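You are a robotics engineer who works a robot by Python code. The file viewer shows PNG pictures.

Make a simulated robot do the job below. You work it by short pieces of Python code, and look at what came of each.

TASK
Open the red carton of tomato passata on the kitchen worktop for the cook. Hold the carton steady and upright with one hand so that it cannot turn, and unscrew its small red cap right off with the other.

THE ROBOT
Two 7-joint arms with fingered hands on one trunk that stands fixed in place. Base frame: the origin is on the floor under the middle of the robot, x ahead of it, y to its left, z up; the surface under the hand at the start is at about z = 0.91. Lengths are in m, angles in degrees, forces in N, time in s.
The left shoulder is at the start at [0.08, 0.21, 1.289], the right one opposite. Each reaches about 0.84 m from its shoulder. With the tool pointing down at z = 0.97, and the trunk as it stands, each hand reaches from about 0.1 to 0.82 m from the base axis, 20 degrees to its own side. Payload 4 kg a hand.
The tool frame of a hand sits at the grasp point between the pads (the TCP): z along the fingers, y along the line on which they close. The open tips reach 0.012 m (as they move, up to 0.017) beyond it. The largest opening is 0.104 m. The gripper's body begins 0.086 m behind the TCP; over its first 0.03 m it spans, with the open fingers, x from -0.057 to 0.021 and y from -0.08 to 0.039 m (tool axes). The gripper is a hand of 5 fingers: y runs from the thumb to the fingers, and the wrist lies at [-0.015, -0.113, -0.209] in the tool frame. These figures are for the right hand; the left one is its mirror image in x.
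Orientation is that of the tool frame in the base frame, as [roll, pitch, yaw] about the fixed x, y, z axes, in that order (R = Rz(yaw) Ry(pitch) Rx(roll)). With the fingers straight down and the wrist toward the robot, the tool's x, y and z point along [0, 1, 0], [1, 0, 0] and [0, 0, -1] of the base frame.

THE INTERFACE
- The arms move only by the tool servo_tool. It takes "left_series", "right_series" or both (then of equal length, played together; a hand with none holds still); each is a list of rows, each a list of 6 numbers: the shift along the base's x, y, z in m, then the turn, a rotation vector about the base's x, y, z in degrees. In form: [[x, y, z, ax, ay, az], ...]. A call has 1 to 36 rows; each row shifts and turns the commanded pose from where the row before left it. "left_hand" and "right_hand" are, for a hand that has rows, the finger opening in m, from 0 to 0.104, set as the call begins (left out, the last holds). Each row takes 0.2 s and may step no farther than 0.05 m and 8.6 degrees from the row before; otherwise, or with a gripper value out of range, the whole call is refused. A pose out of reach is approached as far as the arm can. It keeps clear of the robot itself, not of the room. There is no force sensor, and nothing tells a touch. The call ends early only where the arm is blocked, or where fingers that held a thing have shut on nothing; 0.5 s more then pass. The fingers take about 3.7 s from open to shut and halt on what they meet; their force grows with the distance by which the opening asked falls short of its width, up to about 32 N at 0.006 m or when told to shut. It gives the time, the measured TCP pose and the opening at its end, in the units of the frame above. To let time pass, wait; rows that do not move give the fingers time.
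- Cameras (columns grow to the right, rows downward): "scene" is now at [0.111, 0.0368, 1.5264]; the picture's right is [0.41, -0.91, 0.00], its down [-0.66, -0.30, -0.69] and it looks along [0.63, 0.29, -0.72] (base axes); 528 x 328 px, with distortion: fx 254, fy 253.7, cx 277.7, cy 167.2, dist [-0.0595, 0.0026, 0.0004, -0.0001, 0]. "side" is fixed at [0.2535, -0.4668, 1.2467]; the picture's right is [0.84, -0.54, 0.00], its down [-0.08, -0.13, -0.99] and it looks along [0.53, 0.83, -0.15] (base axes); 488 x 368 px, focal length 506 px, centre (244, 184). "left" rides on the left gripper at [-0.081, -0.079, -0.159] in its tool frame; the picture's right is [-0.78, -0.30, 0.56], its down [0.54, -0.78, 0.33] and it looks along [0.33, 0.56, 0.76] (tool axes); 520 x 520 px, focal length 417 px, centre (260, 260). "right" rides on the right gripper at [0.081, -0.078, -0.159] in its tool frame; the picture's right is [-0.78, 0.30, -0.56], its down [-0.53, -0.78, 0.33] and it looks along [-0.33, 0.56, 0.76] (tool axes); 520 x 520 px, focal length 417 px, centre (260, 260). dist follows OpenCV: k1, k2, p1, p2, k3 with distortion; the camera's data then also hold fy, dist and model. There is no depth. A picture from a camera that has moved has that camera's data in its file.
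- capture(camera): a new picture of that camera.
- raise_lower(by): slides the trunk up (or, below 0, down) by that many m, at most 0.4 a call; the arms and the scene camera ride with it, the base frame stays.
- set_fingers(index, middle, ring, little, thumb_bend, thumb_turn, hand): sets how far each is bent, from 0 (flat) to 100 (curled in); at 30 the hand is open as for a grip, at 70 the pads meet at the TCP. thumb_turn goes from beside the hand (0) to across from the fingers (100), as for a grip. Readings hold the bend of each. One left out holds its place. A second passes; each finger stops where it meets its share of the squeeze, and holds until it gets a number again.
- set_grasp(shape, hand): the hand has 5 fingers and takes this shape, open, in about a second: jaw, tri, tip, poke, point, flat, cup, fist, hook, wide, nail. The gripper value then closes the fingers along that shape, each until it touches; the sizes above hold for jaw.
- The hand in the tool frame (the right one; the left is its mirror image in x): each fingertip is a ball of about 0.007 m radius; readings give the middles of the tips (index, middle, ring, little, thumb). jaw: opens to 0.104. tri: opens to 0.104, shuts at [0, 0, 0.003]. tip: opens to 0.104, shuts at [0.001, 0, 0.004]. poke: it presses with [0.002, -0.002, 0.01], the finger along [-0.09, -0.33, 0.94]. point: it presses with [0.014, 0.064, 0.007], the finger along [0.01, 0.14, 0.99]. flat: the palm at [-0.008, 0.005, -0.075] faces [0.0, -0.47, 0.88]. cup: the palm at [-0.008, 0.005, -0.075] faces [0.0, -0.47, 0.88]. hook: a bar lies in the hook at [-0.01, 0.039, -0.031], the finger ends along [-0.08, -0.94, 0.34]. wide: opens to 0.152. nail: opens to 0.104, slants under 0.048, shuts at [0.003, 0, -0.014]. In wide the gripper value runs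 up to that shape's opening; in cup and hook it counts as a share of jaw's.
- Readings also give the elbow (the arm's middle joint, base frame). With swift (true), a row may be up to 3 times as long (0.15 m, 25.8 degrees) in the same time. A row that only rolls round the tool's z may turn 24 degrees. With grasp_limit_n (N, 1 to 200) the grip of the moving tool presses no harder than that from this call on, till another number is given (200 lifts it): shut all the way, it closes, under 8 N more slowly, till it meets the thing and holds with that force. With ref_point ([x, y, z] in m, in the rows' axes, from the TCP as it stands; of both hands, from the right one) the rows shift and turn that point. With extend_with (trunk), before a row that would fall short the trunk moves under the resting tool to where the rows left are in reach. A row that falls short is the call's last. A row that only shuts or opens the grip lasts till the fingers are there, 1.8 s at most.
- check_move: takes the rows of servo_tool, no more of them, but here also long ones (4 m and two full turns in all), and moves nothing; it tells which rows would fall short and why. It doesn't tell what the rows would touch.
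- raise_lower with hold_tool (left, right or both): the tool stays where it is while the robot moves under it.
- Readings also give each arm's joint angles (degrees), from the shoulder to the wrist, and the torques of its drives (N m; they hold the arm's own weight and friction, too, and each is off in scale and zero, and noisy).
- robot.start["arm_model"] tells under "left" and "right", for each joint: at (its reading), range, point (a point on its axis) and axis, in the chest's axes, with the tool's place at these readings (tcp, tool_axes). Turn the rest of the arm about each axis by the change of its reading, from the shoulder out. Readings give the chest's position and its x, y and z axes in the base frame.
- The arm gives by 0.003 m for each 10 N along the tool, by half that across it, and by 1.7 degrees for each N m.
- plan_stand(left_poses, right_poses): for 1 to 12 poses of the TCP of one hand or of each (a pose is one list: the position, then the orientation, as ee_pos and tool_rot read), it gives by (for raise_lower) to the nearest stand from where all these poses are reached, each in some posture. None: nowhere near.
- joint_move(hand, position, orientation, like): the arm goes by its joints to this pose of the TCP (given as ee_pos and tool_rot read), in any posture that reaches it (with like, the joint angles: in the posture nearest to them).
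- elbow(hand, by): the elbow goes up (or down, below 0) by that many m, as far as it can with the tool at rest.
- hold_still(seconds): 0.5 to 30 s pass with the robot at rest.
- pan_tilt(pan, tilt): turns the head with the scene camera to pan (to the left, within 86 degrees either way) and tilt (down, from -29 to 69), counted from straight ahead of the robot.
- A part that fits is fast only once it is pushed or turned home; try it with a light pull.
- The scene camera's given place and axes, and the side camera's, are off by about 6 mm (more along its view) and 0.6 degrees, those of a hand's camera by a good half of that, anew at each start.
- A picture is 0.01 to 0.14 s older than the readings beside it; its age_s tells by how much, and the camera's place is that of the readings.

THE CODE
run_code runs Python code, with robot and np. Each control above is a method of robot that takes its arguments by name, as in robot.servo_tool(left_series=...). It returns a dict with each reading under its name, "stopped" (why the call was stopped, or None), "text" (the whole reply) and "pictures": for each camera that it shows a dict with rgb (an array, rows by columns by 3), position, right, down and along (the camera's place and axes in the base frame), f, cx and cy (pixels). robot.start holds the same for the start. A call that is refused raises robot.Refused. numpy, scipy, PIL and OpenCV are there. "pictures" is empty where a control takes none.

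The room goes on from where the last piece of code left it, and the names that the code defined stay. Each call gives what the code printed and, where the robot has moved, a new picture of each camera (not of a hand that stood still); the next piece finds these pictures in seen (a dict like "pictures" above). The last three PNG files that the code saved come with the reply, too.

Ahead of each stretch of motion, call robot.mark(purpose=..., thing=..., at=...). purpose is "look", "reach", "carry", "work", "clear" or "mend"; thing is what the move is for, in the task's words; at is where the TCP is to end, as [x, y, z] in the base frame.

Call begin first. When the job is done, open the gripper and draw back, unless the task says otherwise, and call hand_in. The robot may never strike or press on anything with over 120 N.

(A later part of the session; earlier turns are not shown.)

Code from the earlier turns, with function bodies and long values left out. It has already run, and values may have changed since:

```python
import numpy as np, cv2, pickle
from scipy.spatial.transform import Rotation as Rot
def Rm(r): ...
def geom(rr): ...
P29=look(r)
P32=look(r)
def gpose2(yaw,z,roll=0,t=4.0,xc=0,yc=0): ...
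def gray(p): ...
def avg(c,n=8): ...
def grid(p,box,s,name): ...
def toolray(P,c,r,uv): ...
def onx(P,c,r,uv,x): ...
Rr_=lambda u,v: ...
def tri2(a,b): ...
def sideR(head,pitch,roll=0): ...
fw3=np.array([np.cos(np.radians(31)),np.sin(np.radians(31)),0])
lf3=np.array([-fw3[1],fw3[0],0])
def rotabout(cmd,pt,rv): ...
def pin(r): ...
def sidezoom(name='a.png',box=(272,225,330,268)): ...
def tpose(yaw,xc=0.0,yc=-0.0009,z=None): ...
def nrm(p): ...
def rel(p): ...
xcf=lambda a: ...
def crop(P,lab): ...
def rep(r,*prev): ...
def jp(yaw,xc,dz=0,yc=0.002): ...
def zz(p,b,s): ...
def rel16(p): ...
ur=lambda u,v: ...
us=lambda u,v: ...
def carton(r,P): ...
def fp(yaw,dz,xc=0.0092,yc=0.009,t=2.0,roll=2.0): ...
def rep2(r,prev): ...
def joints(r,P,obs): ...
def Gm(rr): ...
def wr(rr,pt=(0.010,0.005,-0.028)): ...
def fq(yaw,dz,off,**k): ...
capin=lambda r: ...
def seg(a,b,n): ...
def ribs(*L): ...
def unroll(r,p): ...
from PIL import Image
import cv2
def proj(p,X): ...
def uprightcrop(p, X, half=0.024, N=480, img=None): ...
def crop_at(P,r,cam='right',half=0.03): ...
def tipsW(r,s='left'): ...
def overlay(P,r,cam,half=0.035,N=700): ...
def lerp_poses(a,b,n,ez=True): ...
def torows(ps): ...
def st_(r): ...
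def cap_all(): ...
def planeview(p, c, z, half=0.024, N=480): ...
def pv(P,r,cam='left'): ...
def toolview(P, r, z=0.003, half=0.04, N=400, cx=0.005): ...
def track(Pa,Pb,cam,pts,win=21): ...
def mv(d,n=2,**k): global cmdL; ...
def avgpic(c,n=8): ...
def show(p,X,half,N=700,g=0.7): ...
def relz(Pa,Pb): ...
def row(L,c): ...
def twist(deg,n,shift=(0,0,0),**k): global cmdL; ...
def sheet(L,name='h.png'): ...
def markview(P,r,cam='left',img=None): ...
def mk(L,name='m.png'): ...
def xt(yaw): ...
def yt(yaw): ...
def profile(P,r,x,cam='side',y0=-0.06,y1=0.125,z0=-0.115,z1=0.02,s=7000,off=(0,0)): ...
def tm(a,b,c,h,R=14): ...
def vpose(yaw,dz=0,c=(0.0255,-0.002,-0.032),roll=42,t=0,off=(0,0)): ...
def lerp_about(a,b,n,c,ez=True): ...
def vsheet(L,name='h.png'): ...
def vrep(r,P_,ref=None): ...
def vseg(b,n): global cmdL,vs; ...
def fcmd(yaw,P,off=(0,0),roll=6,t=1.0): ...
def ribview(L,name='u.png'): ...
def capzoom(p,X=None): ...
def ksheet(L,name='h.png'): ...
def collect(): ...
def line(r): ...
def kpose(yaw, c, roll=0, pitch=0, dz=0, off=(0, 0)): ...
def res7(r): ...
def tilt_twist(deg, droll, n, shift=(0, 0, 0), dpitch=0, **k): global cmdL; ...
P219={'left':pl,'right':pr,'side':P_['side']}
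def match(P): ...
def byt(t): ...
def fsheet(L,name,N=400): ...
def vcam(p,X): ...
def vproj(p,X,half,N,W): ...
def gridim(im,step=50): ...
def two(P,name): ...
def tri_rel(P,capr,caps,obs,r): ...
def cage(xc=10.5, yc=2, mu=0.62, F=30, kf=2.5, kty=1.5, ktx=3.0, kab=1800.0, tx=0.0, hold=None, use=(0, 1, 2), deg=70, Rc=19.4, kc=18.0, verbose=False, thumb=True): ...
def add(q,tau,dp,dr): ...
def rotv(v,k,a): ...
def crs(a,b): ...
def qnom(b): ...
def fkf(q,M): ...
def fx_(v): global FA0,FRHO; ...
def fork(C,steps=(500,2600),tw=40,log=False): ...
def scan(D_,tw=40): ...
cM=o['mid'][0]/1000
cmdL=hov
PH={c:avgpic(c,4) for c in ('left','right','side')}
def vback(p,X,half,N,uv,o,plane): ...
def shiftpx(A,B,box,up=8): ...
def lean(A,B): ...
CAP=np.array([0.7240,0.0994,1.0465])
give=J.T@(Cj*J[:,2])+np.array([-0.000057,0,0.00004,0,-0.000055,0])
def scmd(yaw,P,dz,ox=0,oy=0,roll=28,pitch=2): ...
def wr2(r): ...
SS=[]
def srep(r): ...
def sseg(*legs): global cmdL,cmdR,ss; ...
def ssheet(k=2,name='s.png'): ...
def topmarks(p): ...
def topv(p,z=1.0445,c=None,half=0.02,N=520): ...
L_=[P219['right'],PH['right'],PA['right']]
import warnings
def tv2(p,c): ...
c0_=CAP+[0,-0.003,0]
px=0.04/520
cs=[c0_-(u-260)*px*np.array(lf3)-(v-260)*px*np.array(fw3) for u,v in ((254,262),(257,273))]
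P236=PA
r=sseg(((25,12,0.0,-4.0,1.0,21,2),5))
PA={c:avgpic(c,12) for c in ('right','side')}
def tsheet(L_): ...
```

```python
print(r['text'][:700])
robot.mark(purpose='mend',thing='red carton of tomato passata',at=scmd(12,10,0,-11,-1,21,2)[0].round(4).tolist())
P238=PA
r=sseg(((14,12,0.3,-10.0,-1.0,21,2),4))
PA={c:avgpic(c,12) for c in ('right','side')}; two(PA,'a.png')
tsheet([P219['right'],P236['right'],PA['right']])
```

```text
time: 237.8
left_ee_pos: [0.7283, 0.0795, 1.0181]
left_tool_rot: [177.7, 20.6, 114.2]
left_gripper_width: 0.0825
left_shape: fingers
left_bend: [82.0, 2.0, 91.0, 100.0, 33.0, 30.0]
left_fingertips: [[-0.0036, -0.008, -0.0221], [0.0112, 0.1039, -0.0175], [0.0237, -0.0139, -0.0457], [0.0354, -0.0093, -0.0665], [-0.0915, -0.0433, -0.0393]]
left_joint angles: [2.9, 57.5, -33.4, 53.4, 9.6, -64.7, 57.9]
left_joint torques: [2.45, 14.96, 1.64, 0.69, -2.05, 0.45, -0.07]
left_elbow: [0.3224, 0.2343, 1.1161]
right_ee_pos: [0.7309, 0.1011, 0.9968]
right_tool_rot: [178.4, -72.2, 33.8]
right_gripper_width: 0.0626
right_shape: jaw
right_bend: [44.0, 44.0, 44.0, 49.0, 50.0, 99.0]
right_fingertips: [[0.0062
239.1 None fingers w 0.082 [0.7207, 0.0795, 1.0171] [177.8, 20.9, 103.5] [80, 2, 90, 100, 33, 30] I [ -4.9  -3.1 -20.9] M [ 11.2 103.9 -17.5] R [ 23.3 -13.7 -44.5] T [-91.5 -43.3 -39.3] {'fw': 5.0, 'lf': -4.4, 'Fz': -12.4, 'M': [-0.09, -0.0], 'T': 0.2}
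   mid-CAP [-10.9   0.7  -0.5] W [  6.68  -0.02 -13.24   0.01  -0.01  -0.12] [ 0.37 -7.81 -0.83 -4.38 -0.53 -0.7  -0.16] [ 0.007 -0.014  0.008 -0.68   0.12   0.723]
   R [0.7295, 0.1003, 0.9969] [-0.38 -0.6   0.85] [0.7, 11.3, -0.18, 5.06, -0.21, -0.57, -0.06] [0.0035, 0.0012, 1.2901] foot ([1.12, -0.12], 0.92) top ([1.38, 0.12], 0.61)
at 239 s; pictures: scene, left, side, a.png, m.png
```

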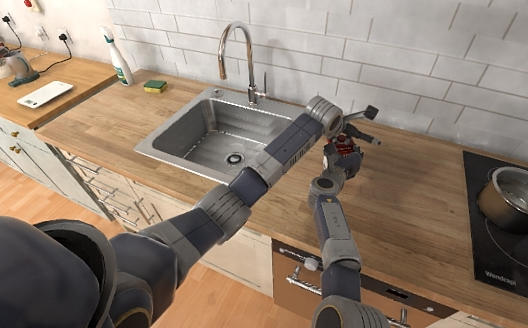

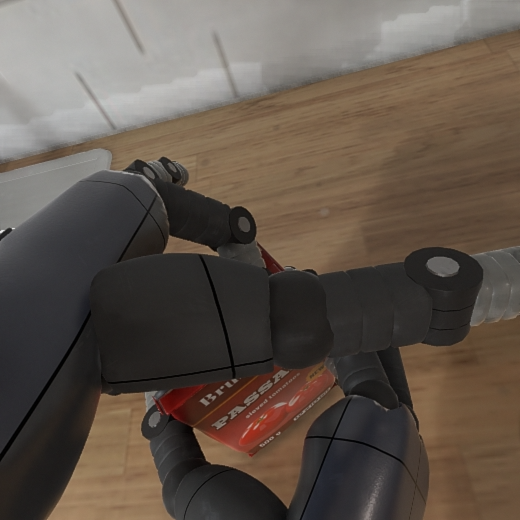

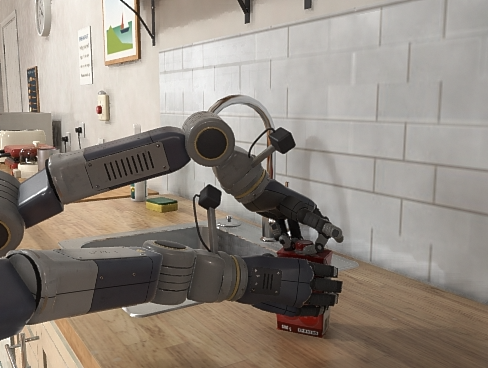

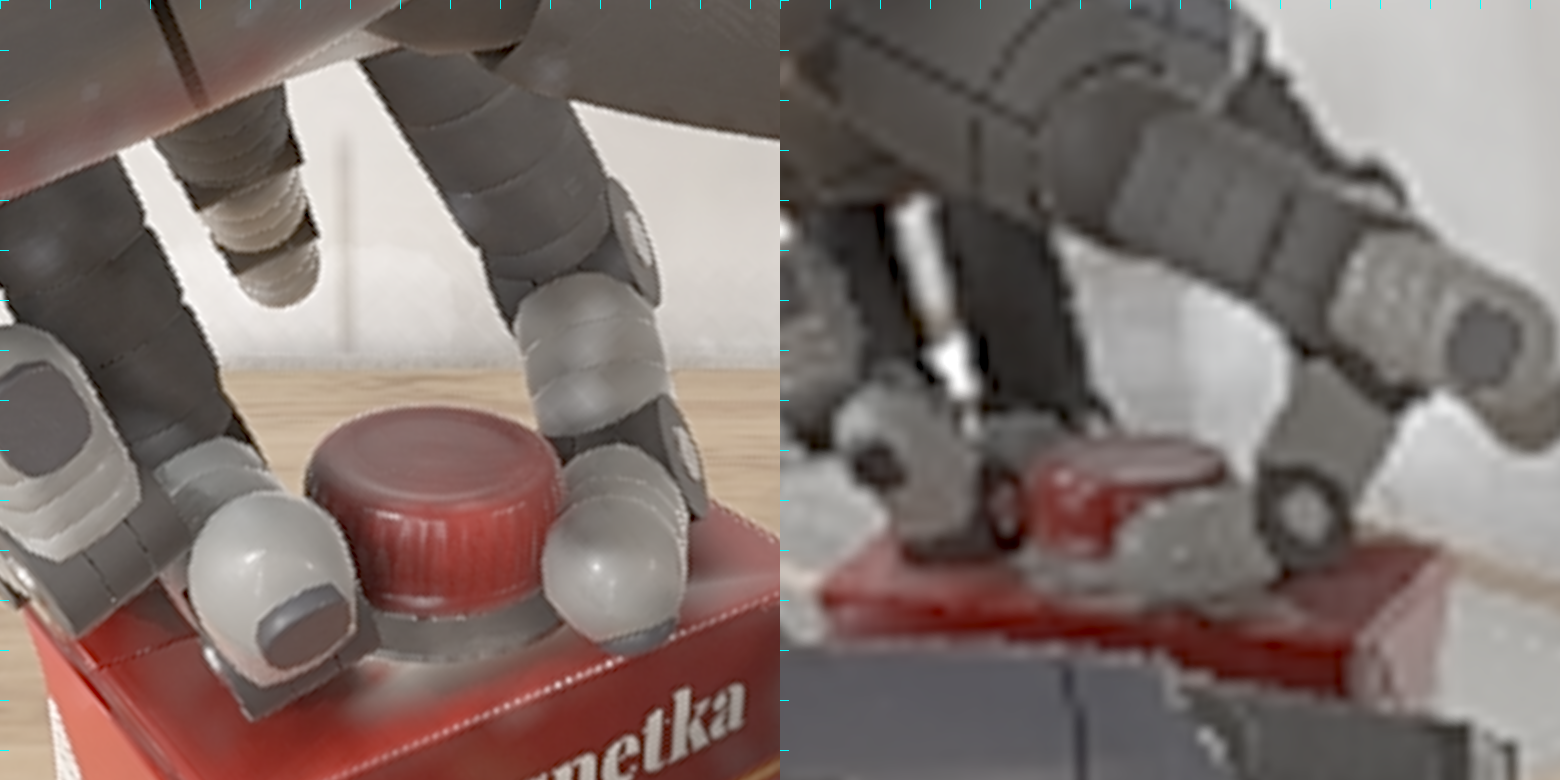

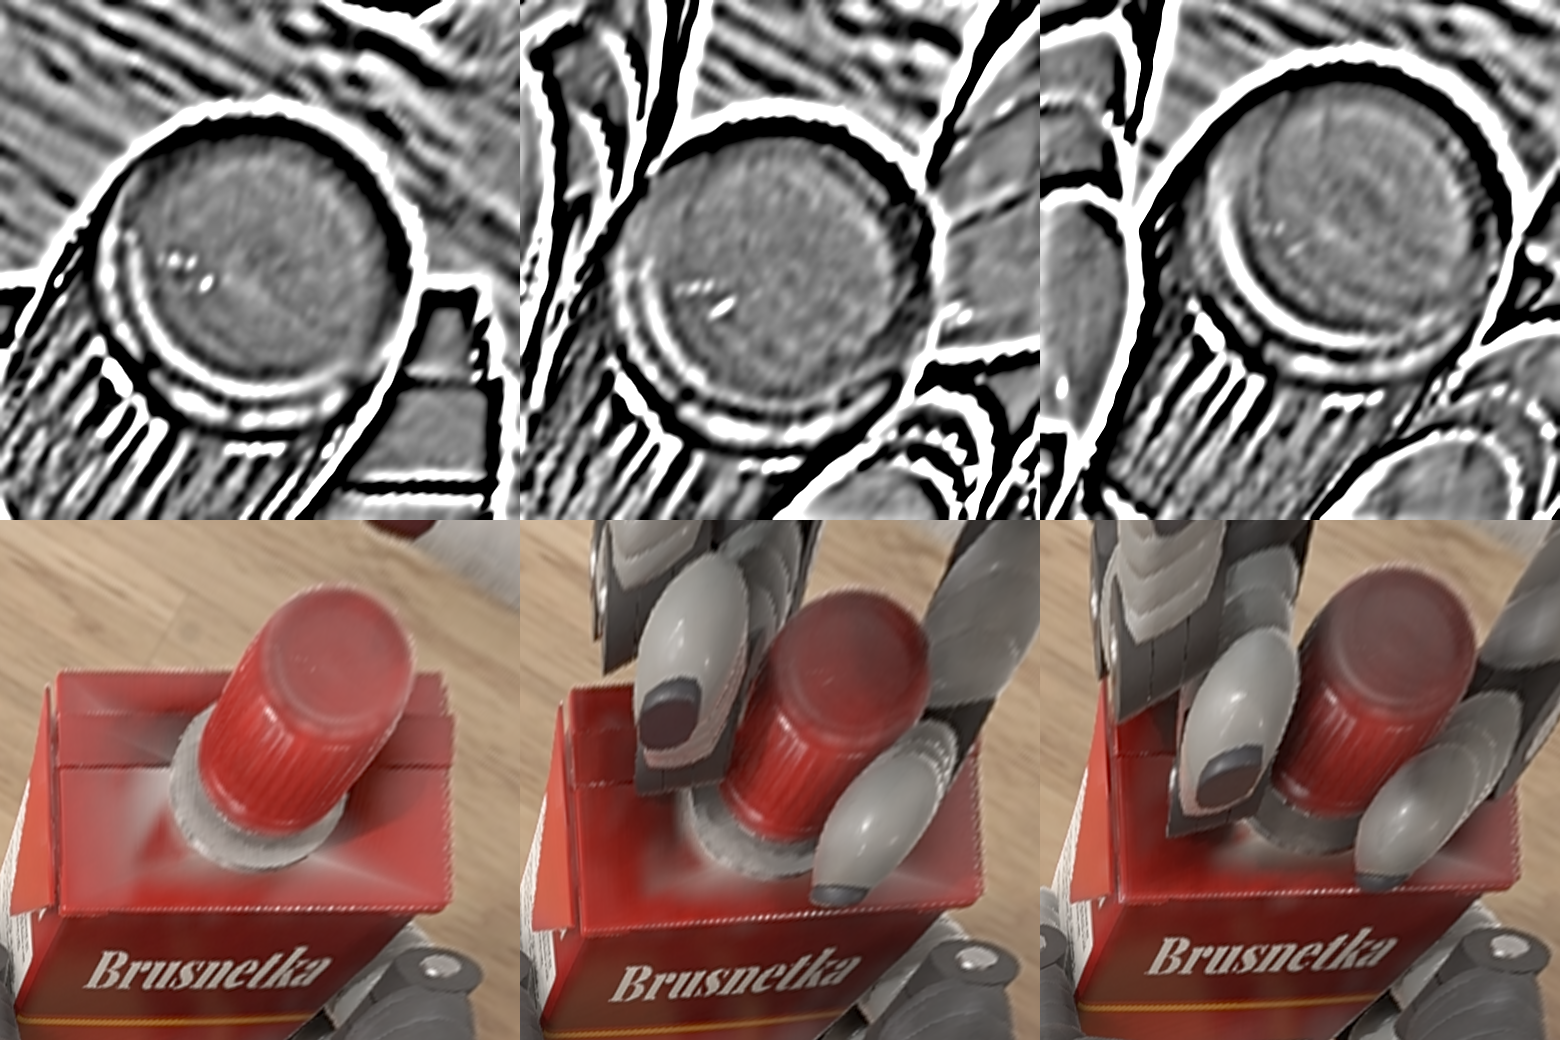

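```python
PA['right']=avgpic('right',30); P239=PA
cs=[c0_-(u-260)*px*np.array(lf3)-(v-260)*px*np.array(fw3) for u,v in ((254,262),(308,211))]
Image.fromarray(np.hstack([tv2(P219['right'],cs[0]),tv2(PA['right'],cs[1])])).save('m.png')
```

```text
at 239 s; pictures: m.png
```

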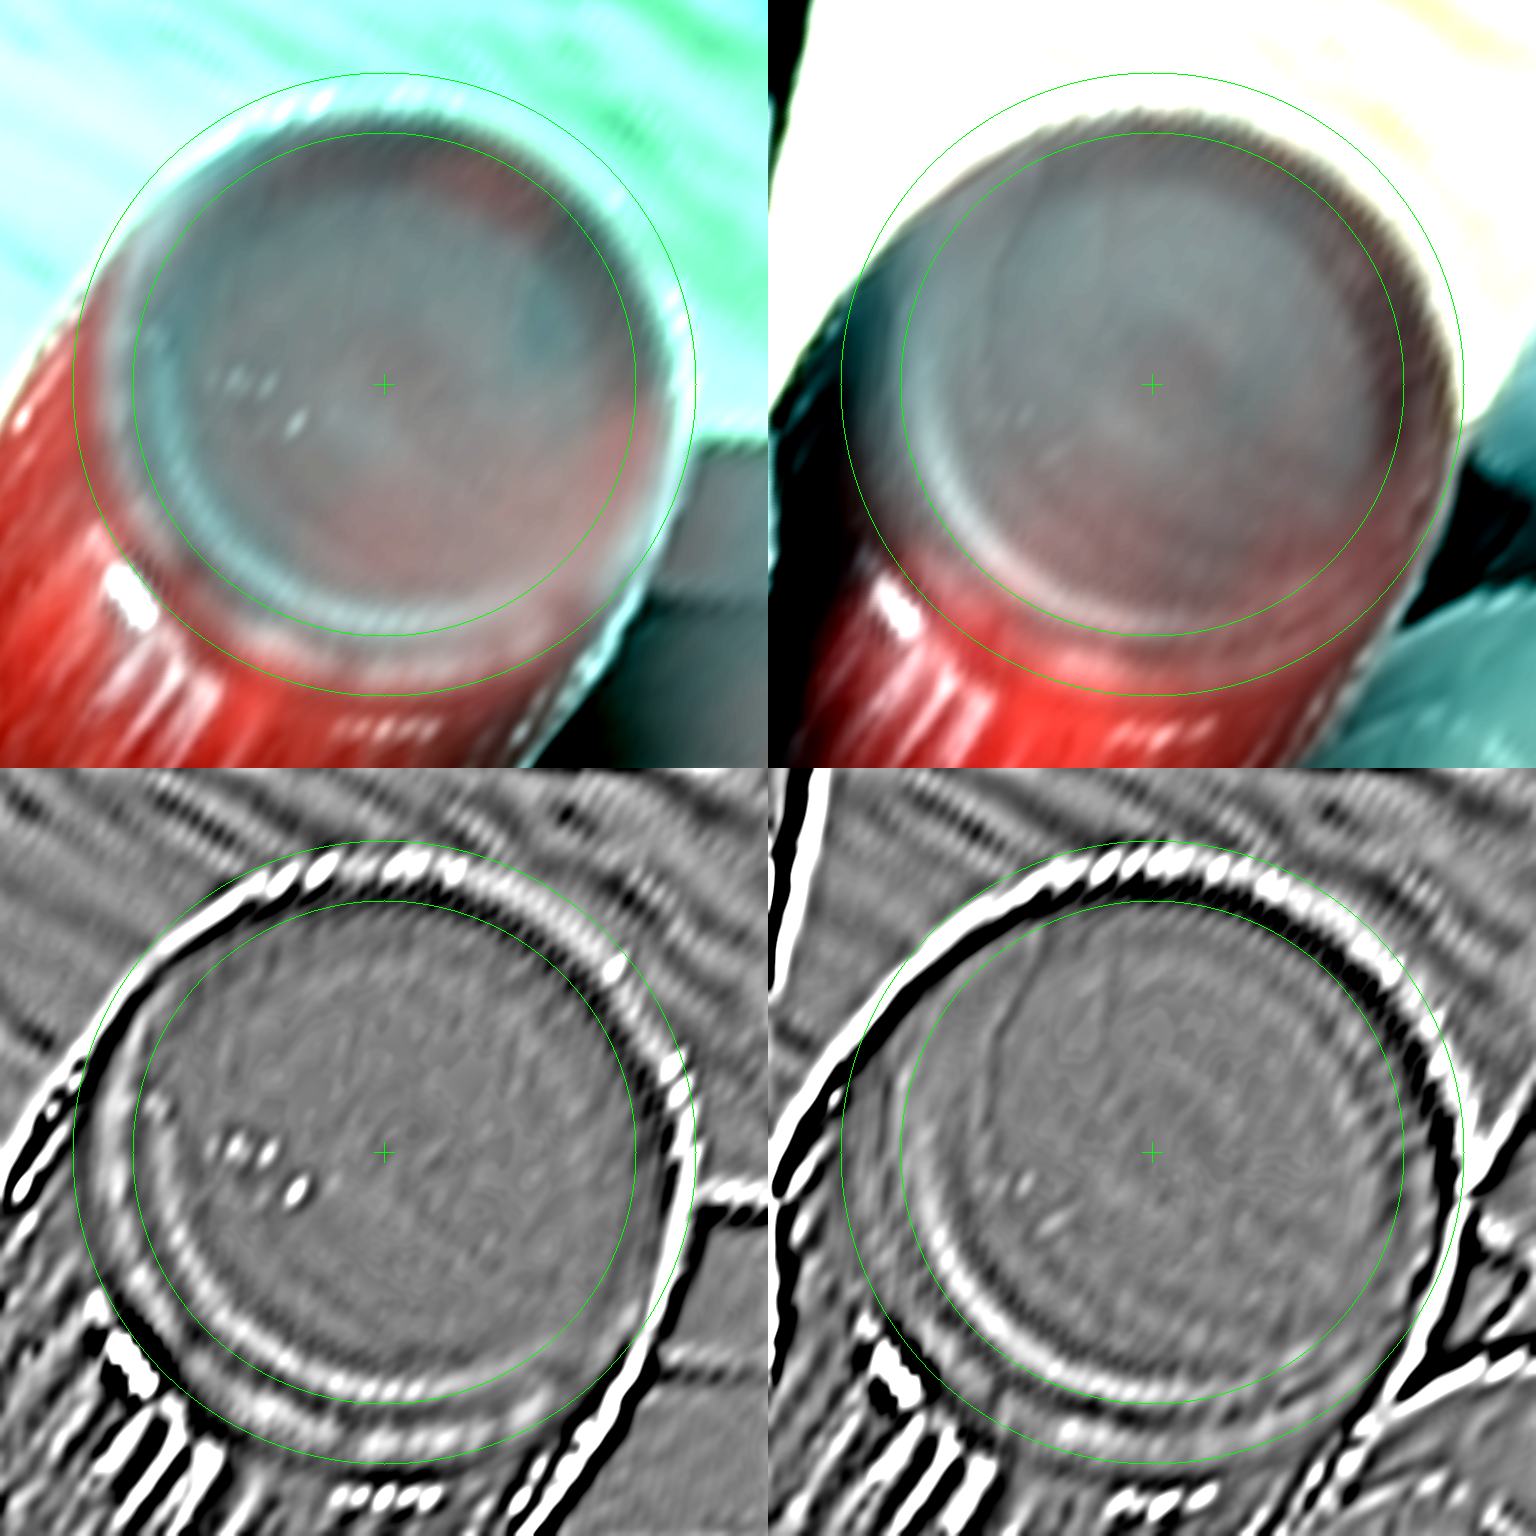

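```python
robot.mark(purpose='reach',thing='small red cap',at=scmd(-15,0,0,0,0,28,2)[0].round(4).tolist())
r=sseg(((8,0,2,-12.0,-1.0,21,2),2),((0,0,15,-11,-1,22,2),3))
PA={c:avgpic(c,12) for c in ('right','side')}; two(PA,'a.png')
tsheet([P219['right'],P239['right'],PA['right']])
```

```text
240.7 None fingers w 0.0828 [0.7154, 0.0768, 1.0327] [177.4, 22.1, 89.3] [76, 2, 90, 100, 33, 30] I [-10.9   6.4 -15.4] M [ 11.2 103.9 -17.5] R [ 24.4 -17.8 -44.2] T [-91.5 -43.3 -39.3] {'fw': -0.4, 'lf': -0.3, 'Fz': -0.3, 'M': [-0.1, 0.01], 'T': 0.12}
   mid-CAP [-11.1  -0.2  14.7] W [ 0.27 -0.01 -1.35 -0.01 -0.   -0.11] [-0.07 -1.32  0.03 -0.27  0.01 -0.09 -0.08] [ 0.003 -0.015  0.009 -0.637  0.295  0.712]
   R [0.7292, 0.0999, 0.9969] [-0.28 -0.53  0.83] [0.84, 11.71, -0.61, 4.34, -0.25, -0.26, -0.03] [0.0031, 0.0017, 1.29] foot ([1.75, 0.0], 0.93) top ([1.62, 0.12], 0.94)
at 241 s; pictures: scene, left, side, a.png, m.png
```

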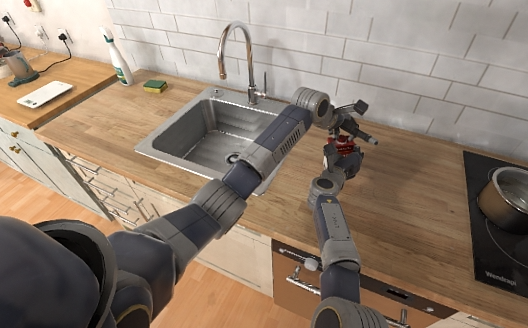

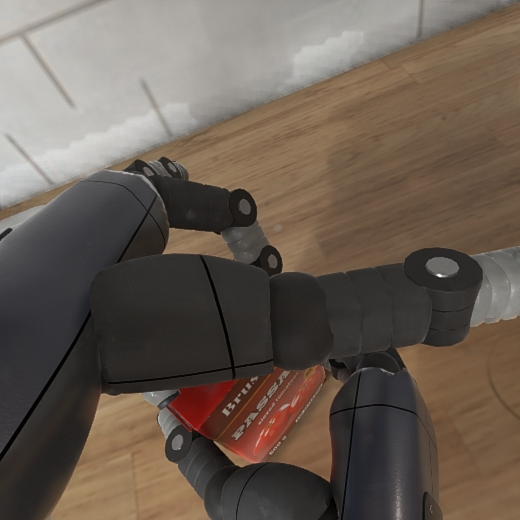

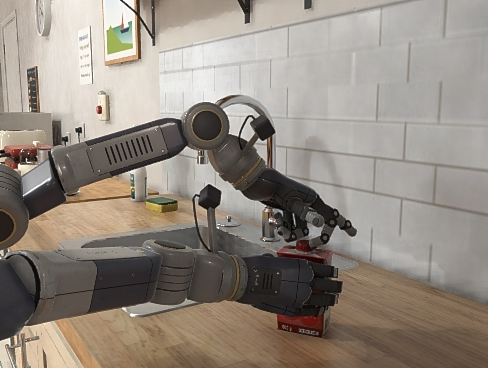

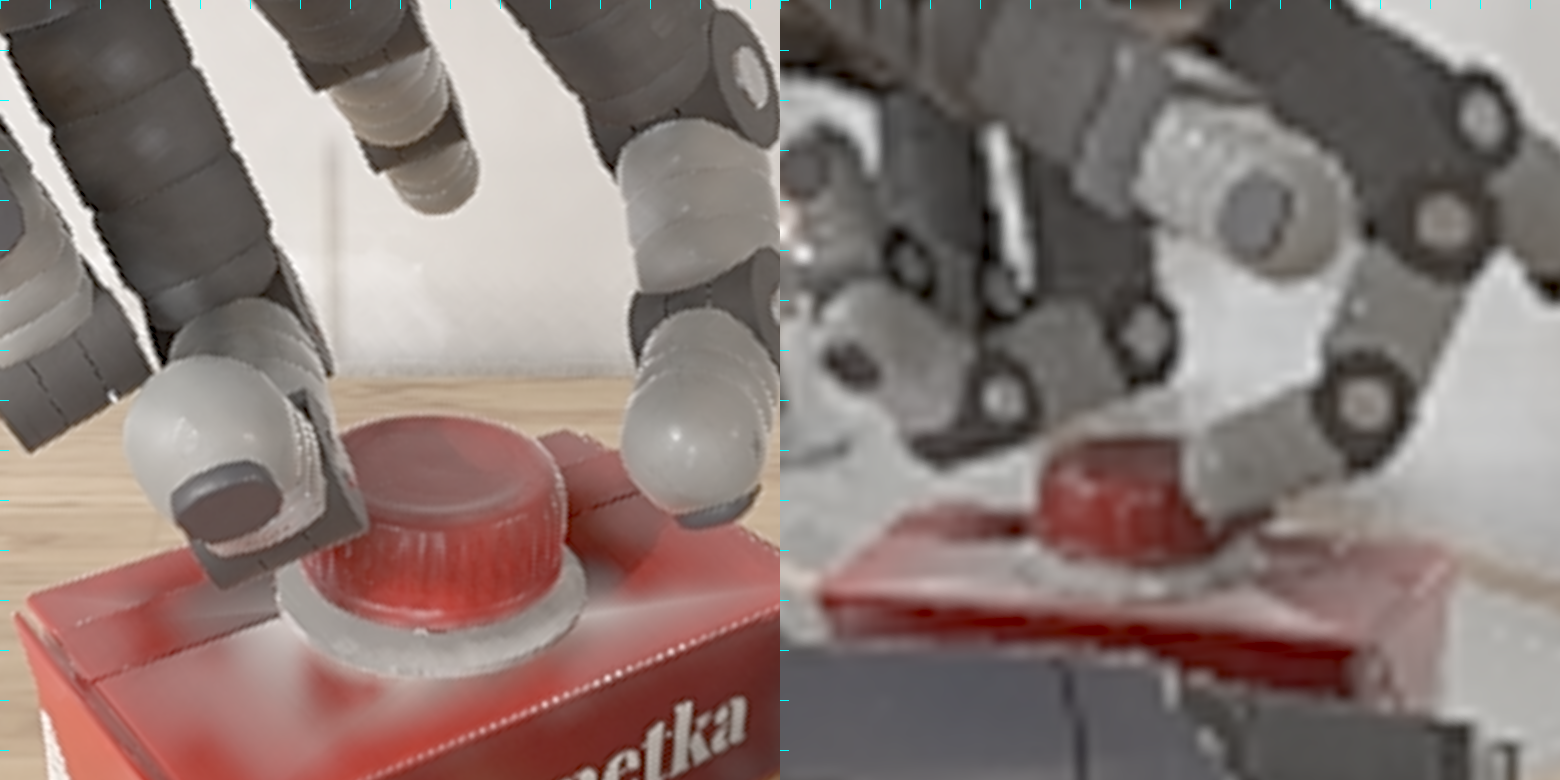

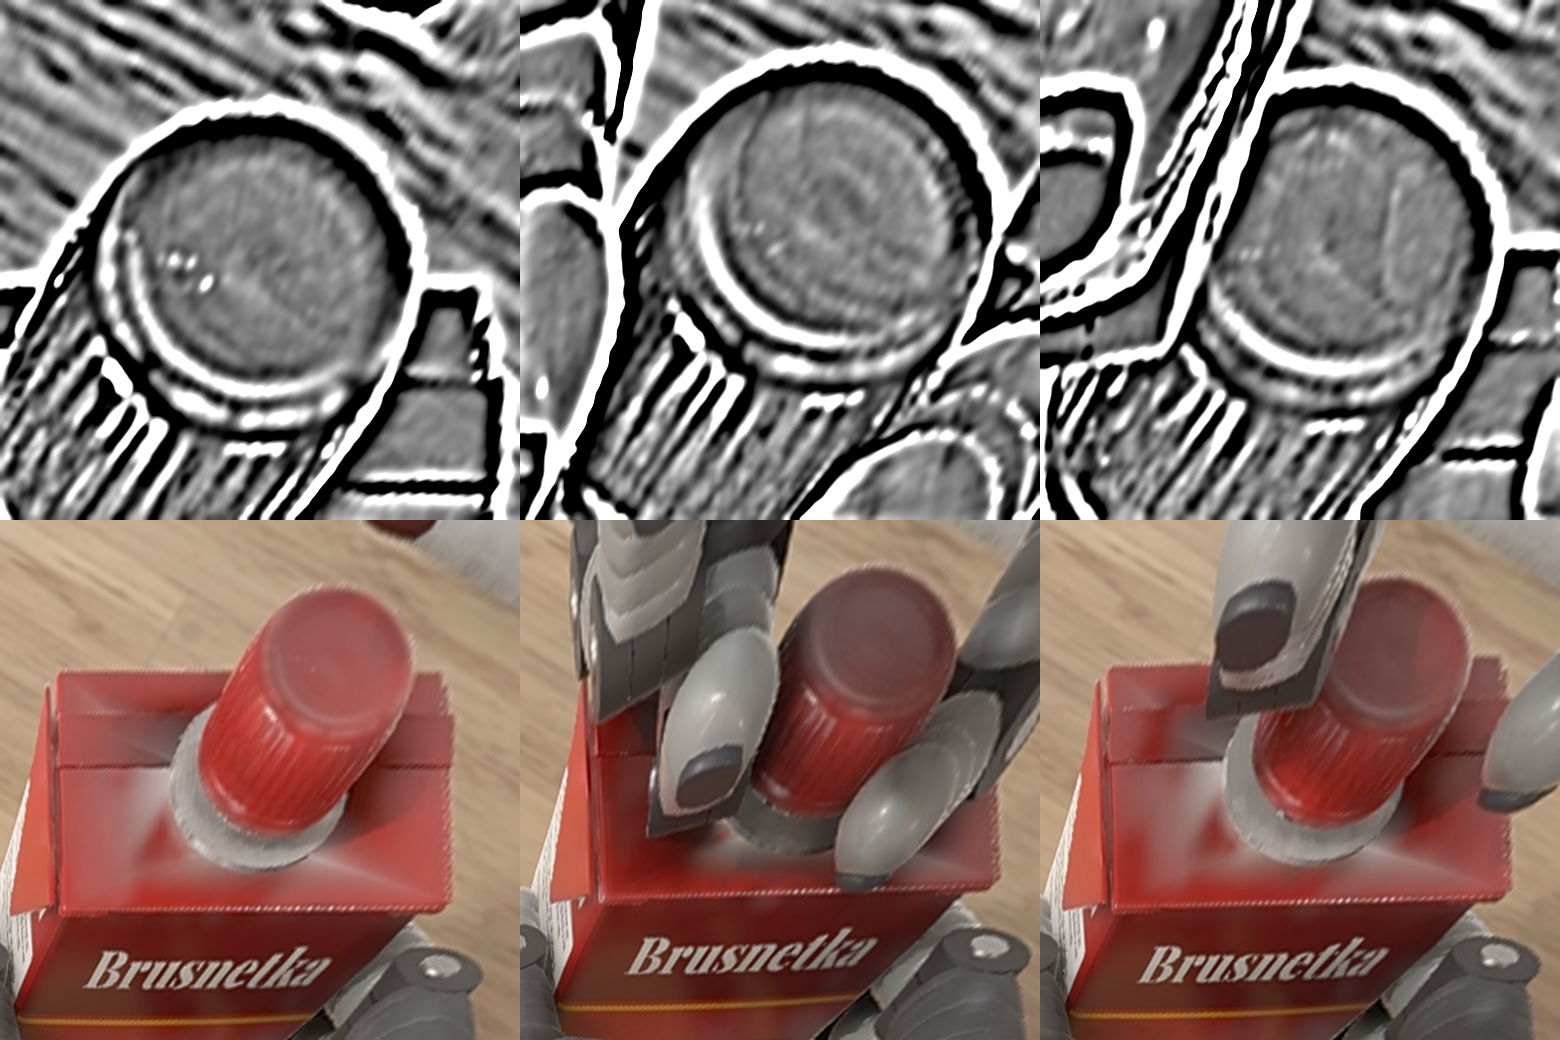

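```python
P240=PA
r=robot.set_fingers(index=85,ring=98,hand='left'); st_(r)
CAP=np.array([0.7272,0.0976,1.0465]); AX=np.r_[CAP[:2],0]
def scmd(yaw,P,dz,hx=0,hy=0,roll=28,pitch=2):
    o=(hx*xt(yaw)+hy*yt(yaw))/1000
    p,R=kpose(yaw,cM,roll=-roll,pitch=pitch,dz=dz/1000,off=o[:2]); piv=p+R@cM
    R2=Rot.from_rotvec(-give[3:]*P).as_matrix()@R
    return (piv-give[:3]*P-R2@cM,R2)
ss=np.array([0,0,15,0.8,-14.2,22,2.]); print((scmd(*ss)[0]-cmdL[0]).round(4))
r=sseg(((-10,0,9,0.5,-1.5,28,2),4))
PA={c:avgpic(c,8) for c in ('right','side')}; XR=CAP+[0,0,0.008]; XS=CAP+[0,0,0.012]; two(PA,'a.png')
tsheet([P219['right'],P239['right'],PA['right']])
```

```text
242.0 None fingers w 0.0773 [0.7153, 0.0769, 1.0324] [177.4, 22.0, 89.3] [85, 2, 98, 100, 33, 30] I [ -3.9 -15.5 -25.9] M [ 11.2 103.9 -17.5] R [ 24.1 -12.6 -59.8] T [-91.5 -43.3 -39.3] {'fw': -0.6, 'lf': -0.2, 'Fz': 0.2, 'M': [-0.08, 0.02], 'T': 0.07}
[0. 0. 0.]
243.3 None fingers w 0.0776 [0.7248, 0.073, 1.0299] [177.7, 27.8, 78.8] [85, 2, 98, 100, 33, 30] I [ -3.9 -15.5 -25.9] M [ 11.2 103.9 -17.5] R [ 23.6 -12.5 -59.3] T [-91.5 -43.3 -39.3] {'fw': -0.0, 'lf': -0.3, 'Fz': -0.4, 'M': [-0.1, 0.01], 'T': 0.09}
   mid-CAP [-0.1  0.5  9.5] W [ 1.09  0.09 -1.76 -0.01  0.   -0.16] [ 0.13 -0.87 -0.38 -0.67 -0.03 -0.04 -0.12] [ 0.    -0.014  0.01  -0.557  0.473  0.682]
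   R [0.7297, 0.0985, 0.9962] [-0.39 -0.48  0.74] [0.27, 11.48, -0.55, 4.68, -0.21, 0.01, -0.04] [0.0026, 0.0014, 1.29] foot ([1.62, 0.25], 0.89) top ([1.75, 0.25], 0.97)
at 243 s; pictures: scene, left, side, a.png, m.png
```

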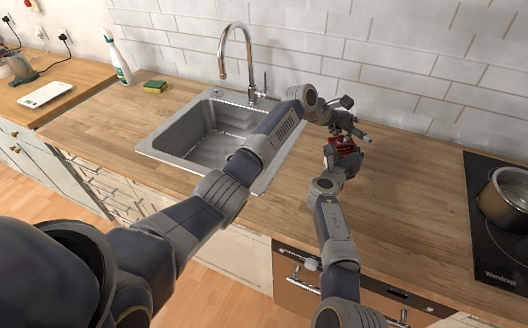

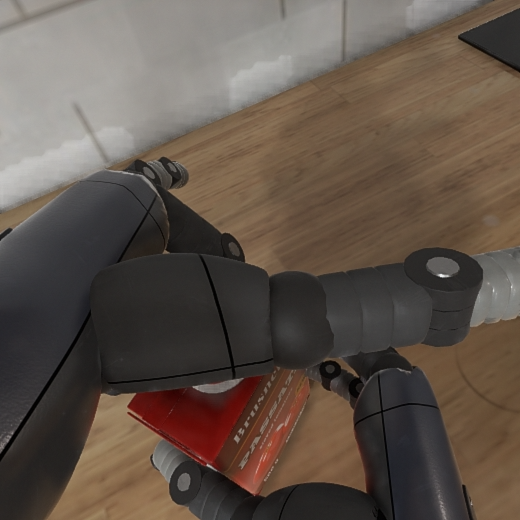

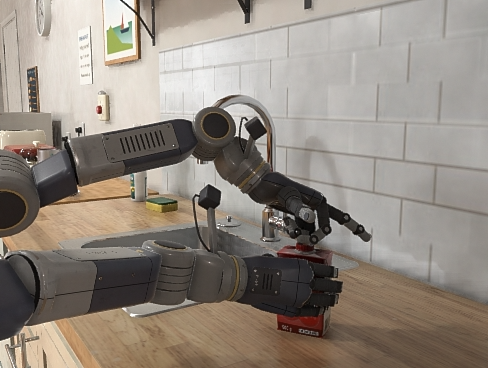

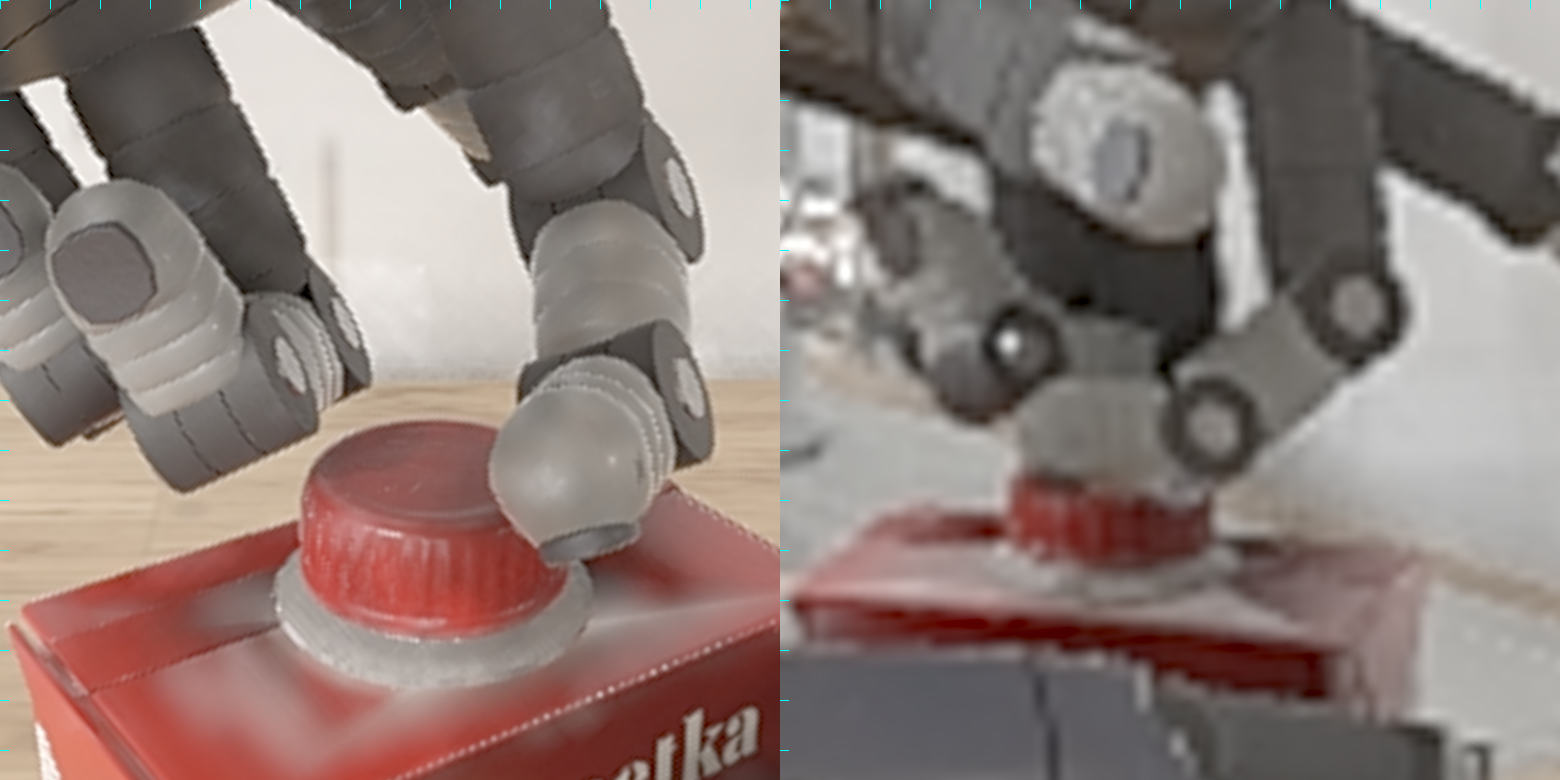

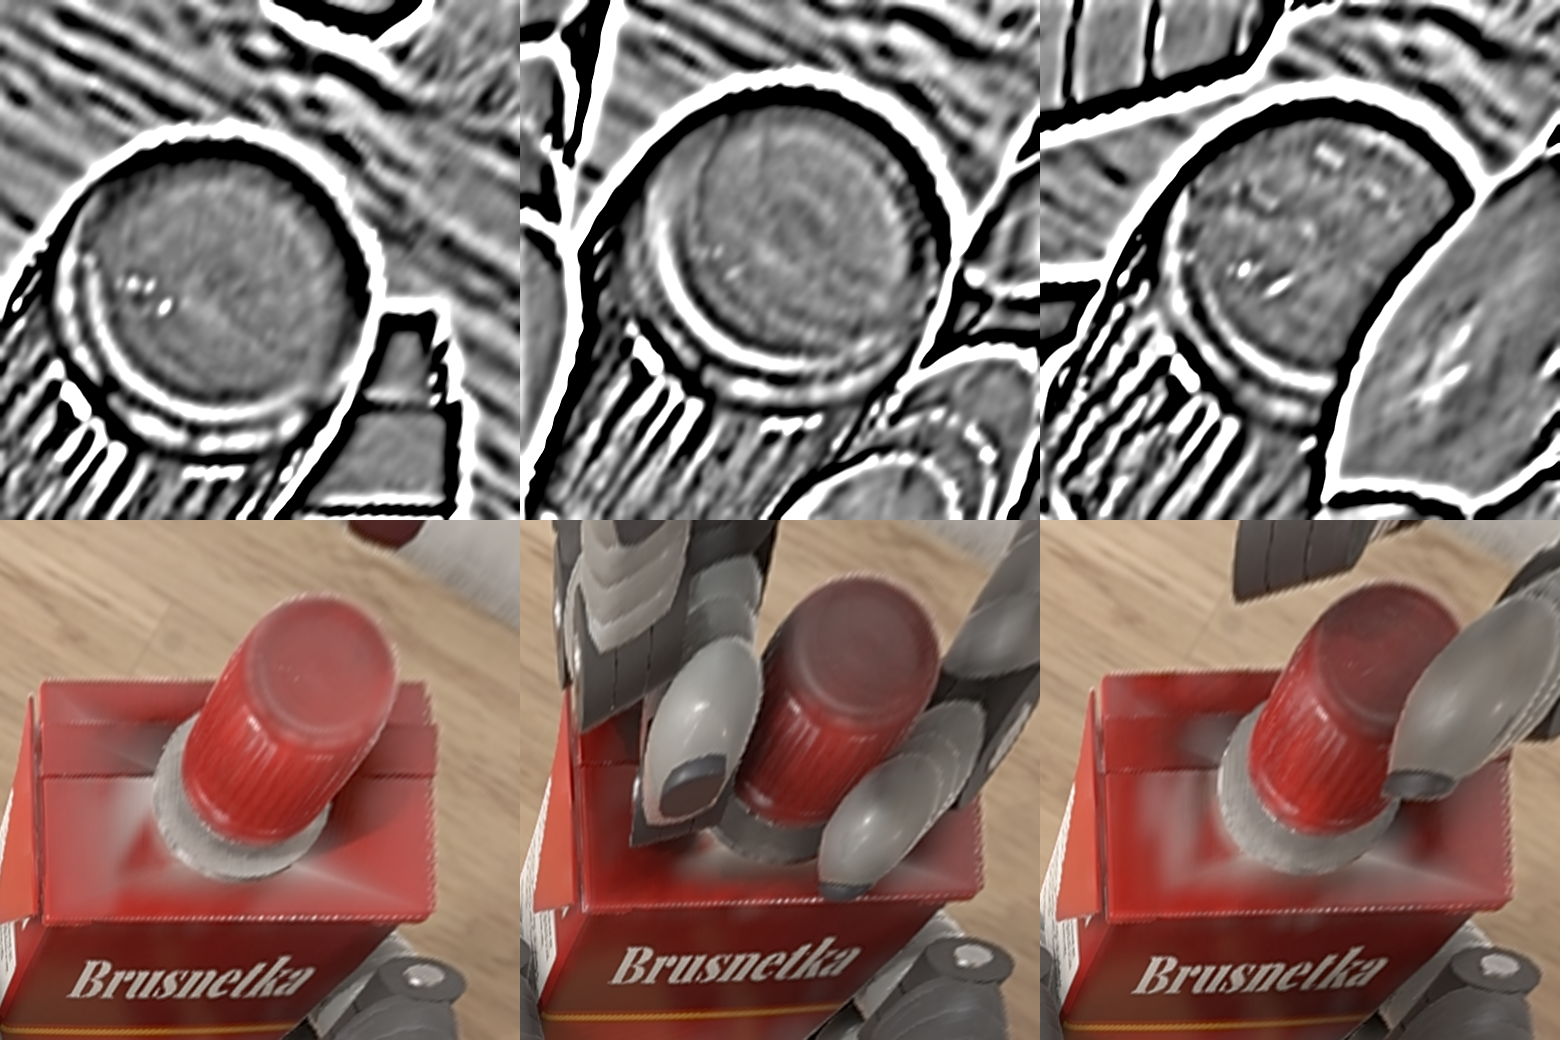

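```python
import inspect
P243={c:avgpic(c,6) for c in ('right','side','left','scene')}
two(P243,'a.png')
tsheet([P219['right'],P243['right']])
Image.fromarray(np.hstack([np.array(Image.fromarray(P243[c]['rgb'].astype(np.uint8)).resize((int(P243[c]['rgb'].shape[1]*600/P243[c]['rgb'].shape[0]),600))) for c in ('left','side')])).save('b.png')
for r,_ in SS[-24:]:
    R=Rm(r['left_tool_rot'])
    print(r['time'],np.round(r['left_tool_rot'],1),[int(b) for b in r['left_bend']],((np.array(r['left_ee_pos'])+R@cM-CAP)*1000).round(1),*wr2(r))
print(cM,give)
```

```text
226.3 [178.4  27.5  79.2] [85, 2, 100, 100, 33, 30] [-3.1  1.8 -1.5] [  1.59   0.08 -22.45  -0.02  -0.     0.05] [  0.24 -14.47  -2.87  -8.24  -1.97  -2.03  -0.19] [ 0.    -0.014  0.01  -0.548  0.47   0.692]
227.8 [177.9  28.9  65.5] [84, 2, 99, 100, 33, 30] [-5.1  3.1 -3.4] [ 0.36  0.84 -9.47 -0.02 -0.01 -0.55] [ 0.12 -6.89 -0.89 -3.02 -1.15 -0.79 -0.48] [-0.003 -0.014  0.011 -0.422  0.603  0.677]
228.7 [178.1  28.1  63.2] [85, 2, 100, 100, 33, 30] [-2.8  2.1 -4.9] [ -4.01   1.72 -25.52  -0.02   0.     0.16] [  0.7  -16.99  -2.96 -10.2   -3.57  -1.99  -0.16] [-0.003 -0.014  0.01  -0.398  0.61   0.686]
230.0 [178.1  28.2  63. ] [84, 2, 97, 100, 33, 30] [-3.4  3.4 -3.4] [ -4.25   0.6  -24.49  -0.02   0.     0.14] [  0.04 -16.66  -3.01  -9.58  -3.13  -2.    -0.15] [-0.003 -0.014  0.01  -0.395  0.612  0.685]
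231.7 [177.8  26.9  84.4] [84, 2, 96, 100, 33, 30] [-5.6  4.4 -3.3] [  3.    -0.78 -13.27  -0.03  -0.     0.39] [ 0.22 -8.62 -0.92 -4.93 -0.75 -0.87  0.16] [ 0.002 -0.014  0.01  -0.596  0.41   0.69 ]
233.1 [178.1  23.6  77.3] [84, 2, 96, 100, 33, 30] [-5.5  3.2 -3.6] [  1.78   4.5  -13.     0.04   0.    -0.68] [ 1.69 -7.18 -1.13 -5.1  -2.55 -1.57 -0.69] [-0.    -0.015  0.009 -0.545  0.441  0.713]
234.6 [178.   23.   77.4] [84, 2, 92, 100, 33, 30] [-6.8  5.1 -0.6] [  6.53   0.83 -15.9   -0.01   0.    -0.29] [ 0.72 -8.41 -1.41 -5.96 -1.63 -0.77 -0.36] [-0.    -0.015  0.009 -0.549  0.433  0.715]
236.3 [178.   20.5  98.1] [86, 2, 92, 100, 33, 30] [-6.4  3.4 -1.2] [  0.28   2.47 -11.76   0.01  -0.02   0.4 ] [ 1.92 -8.33 -1.01 -4.35 -0.85 -1.59  0.15] [ 0.005 -0.015  0.008 -0.664  0.179  0.726]
237.8 [177.7  20.6 114.2] [82, 2, 91, 100, 33, 30] [-10.2   0.6   0.6] [ 13.89   2.4  -16.62   0.07  -0.02  -0.11] [ 2.14 -7.8  -0.74 -6.37 -1.63 -0.42 -0.17] [ 0.009 -0.013  0.008 -0.691 -0.014  0.722]
239.1 [177.8  20.9 103.5] [80, 2, 90, 100, 33, 30] [-14.1   2.5  -0.5] [  6.68  -0.02 -13.24   0.01  -0.01  -0.12] [ 0.37 -7.81 -0.83 -4.38 -0.53 -0.7  -0.16] [ 0.007 -0.014  0.008 -0.68   0.12   0.723]
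240.7 [177.4  22.1  89.3] [76, 2, 90, 100, 33, 30] [-14.3   1.6  14.7] [ 0.27 -0.01 -1.35 -0.01 -0.   -0.11] [-0.07 -1.32  0.03 -0.27  0.01 -0.09 -0.08] [ 0.003 -0.015  0.009 -0.637  0.295  0.712]
243.3 [177.7  27.8  78.8] [85, 2, 98, 100, 33, 30] [-0.1  0.5  9.5] [ 1.09  0.09 -1.76 -0.01  0.   -0.16] [ 0.13 -0.87 -0.38 -0.67 -0.03 -0.04 -0.12] [ 0.    -0.014  0.01  -0.557  0.473  0.682]
[ 0.01   -0.0012 -0.0349] [ 0.0001 -0.0001  0.0006 -0.0003 -0.0011 -0.0001]
at 243 s; pictures: a.png, m.png, b.png
```

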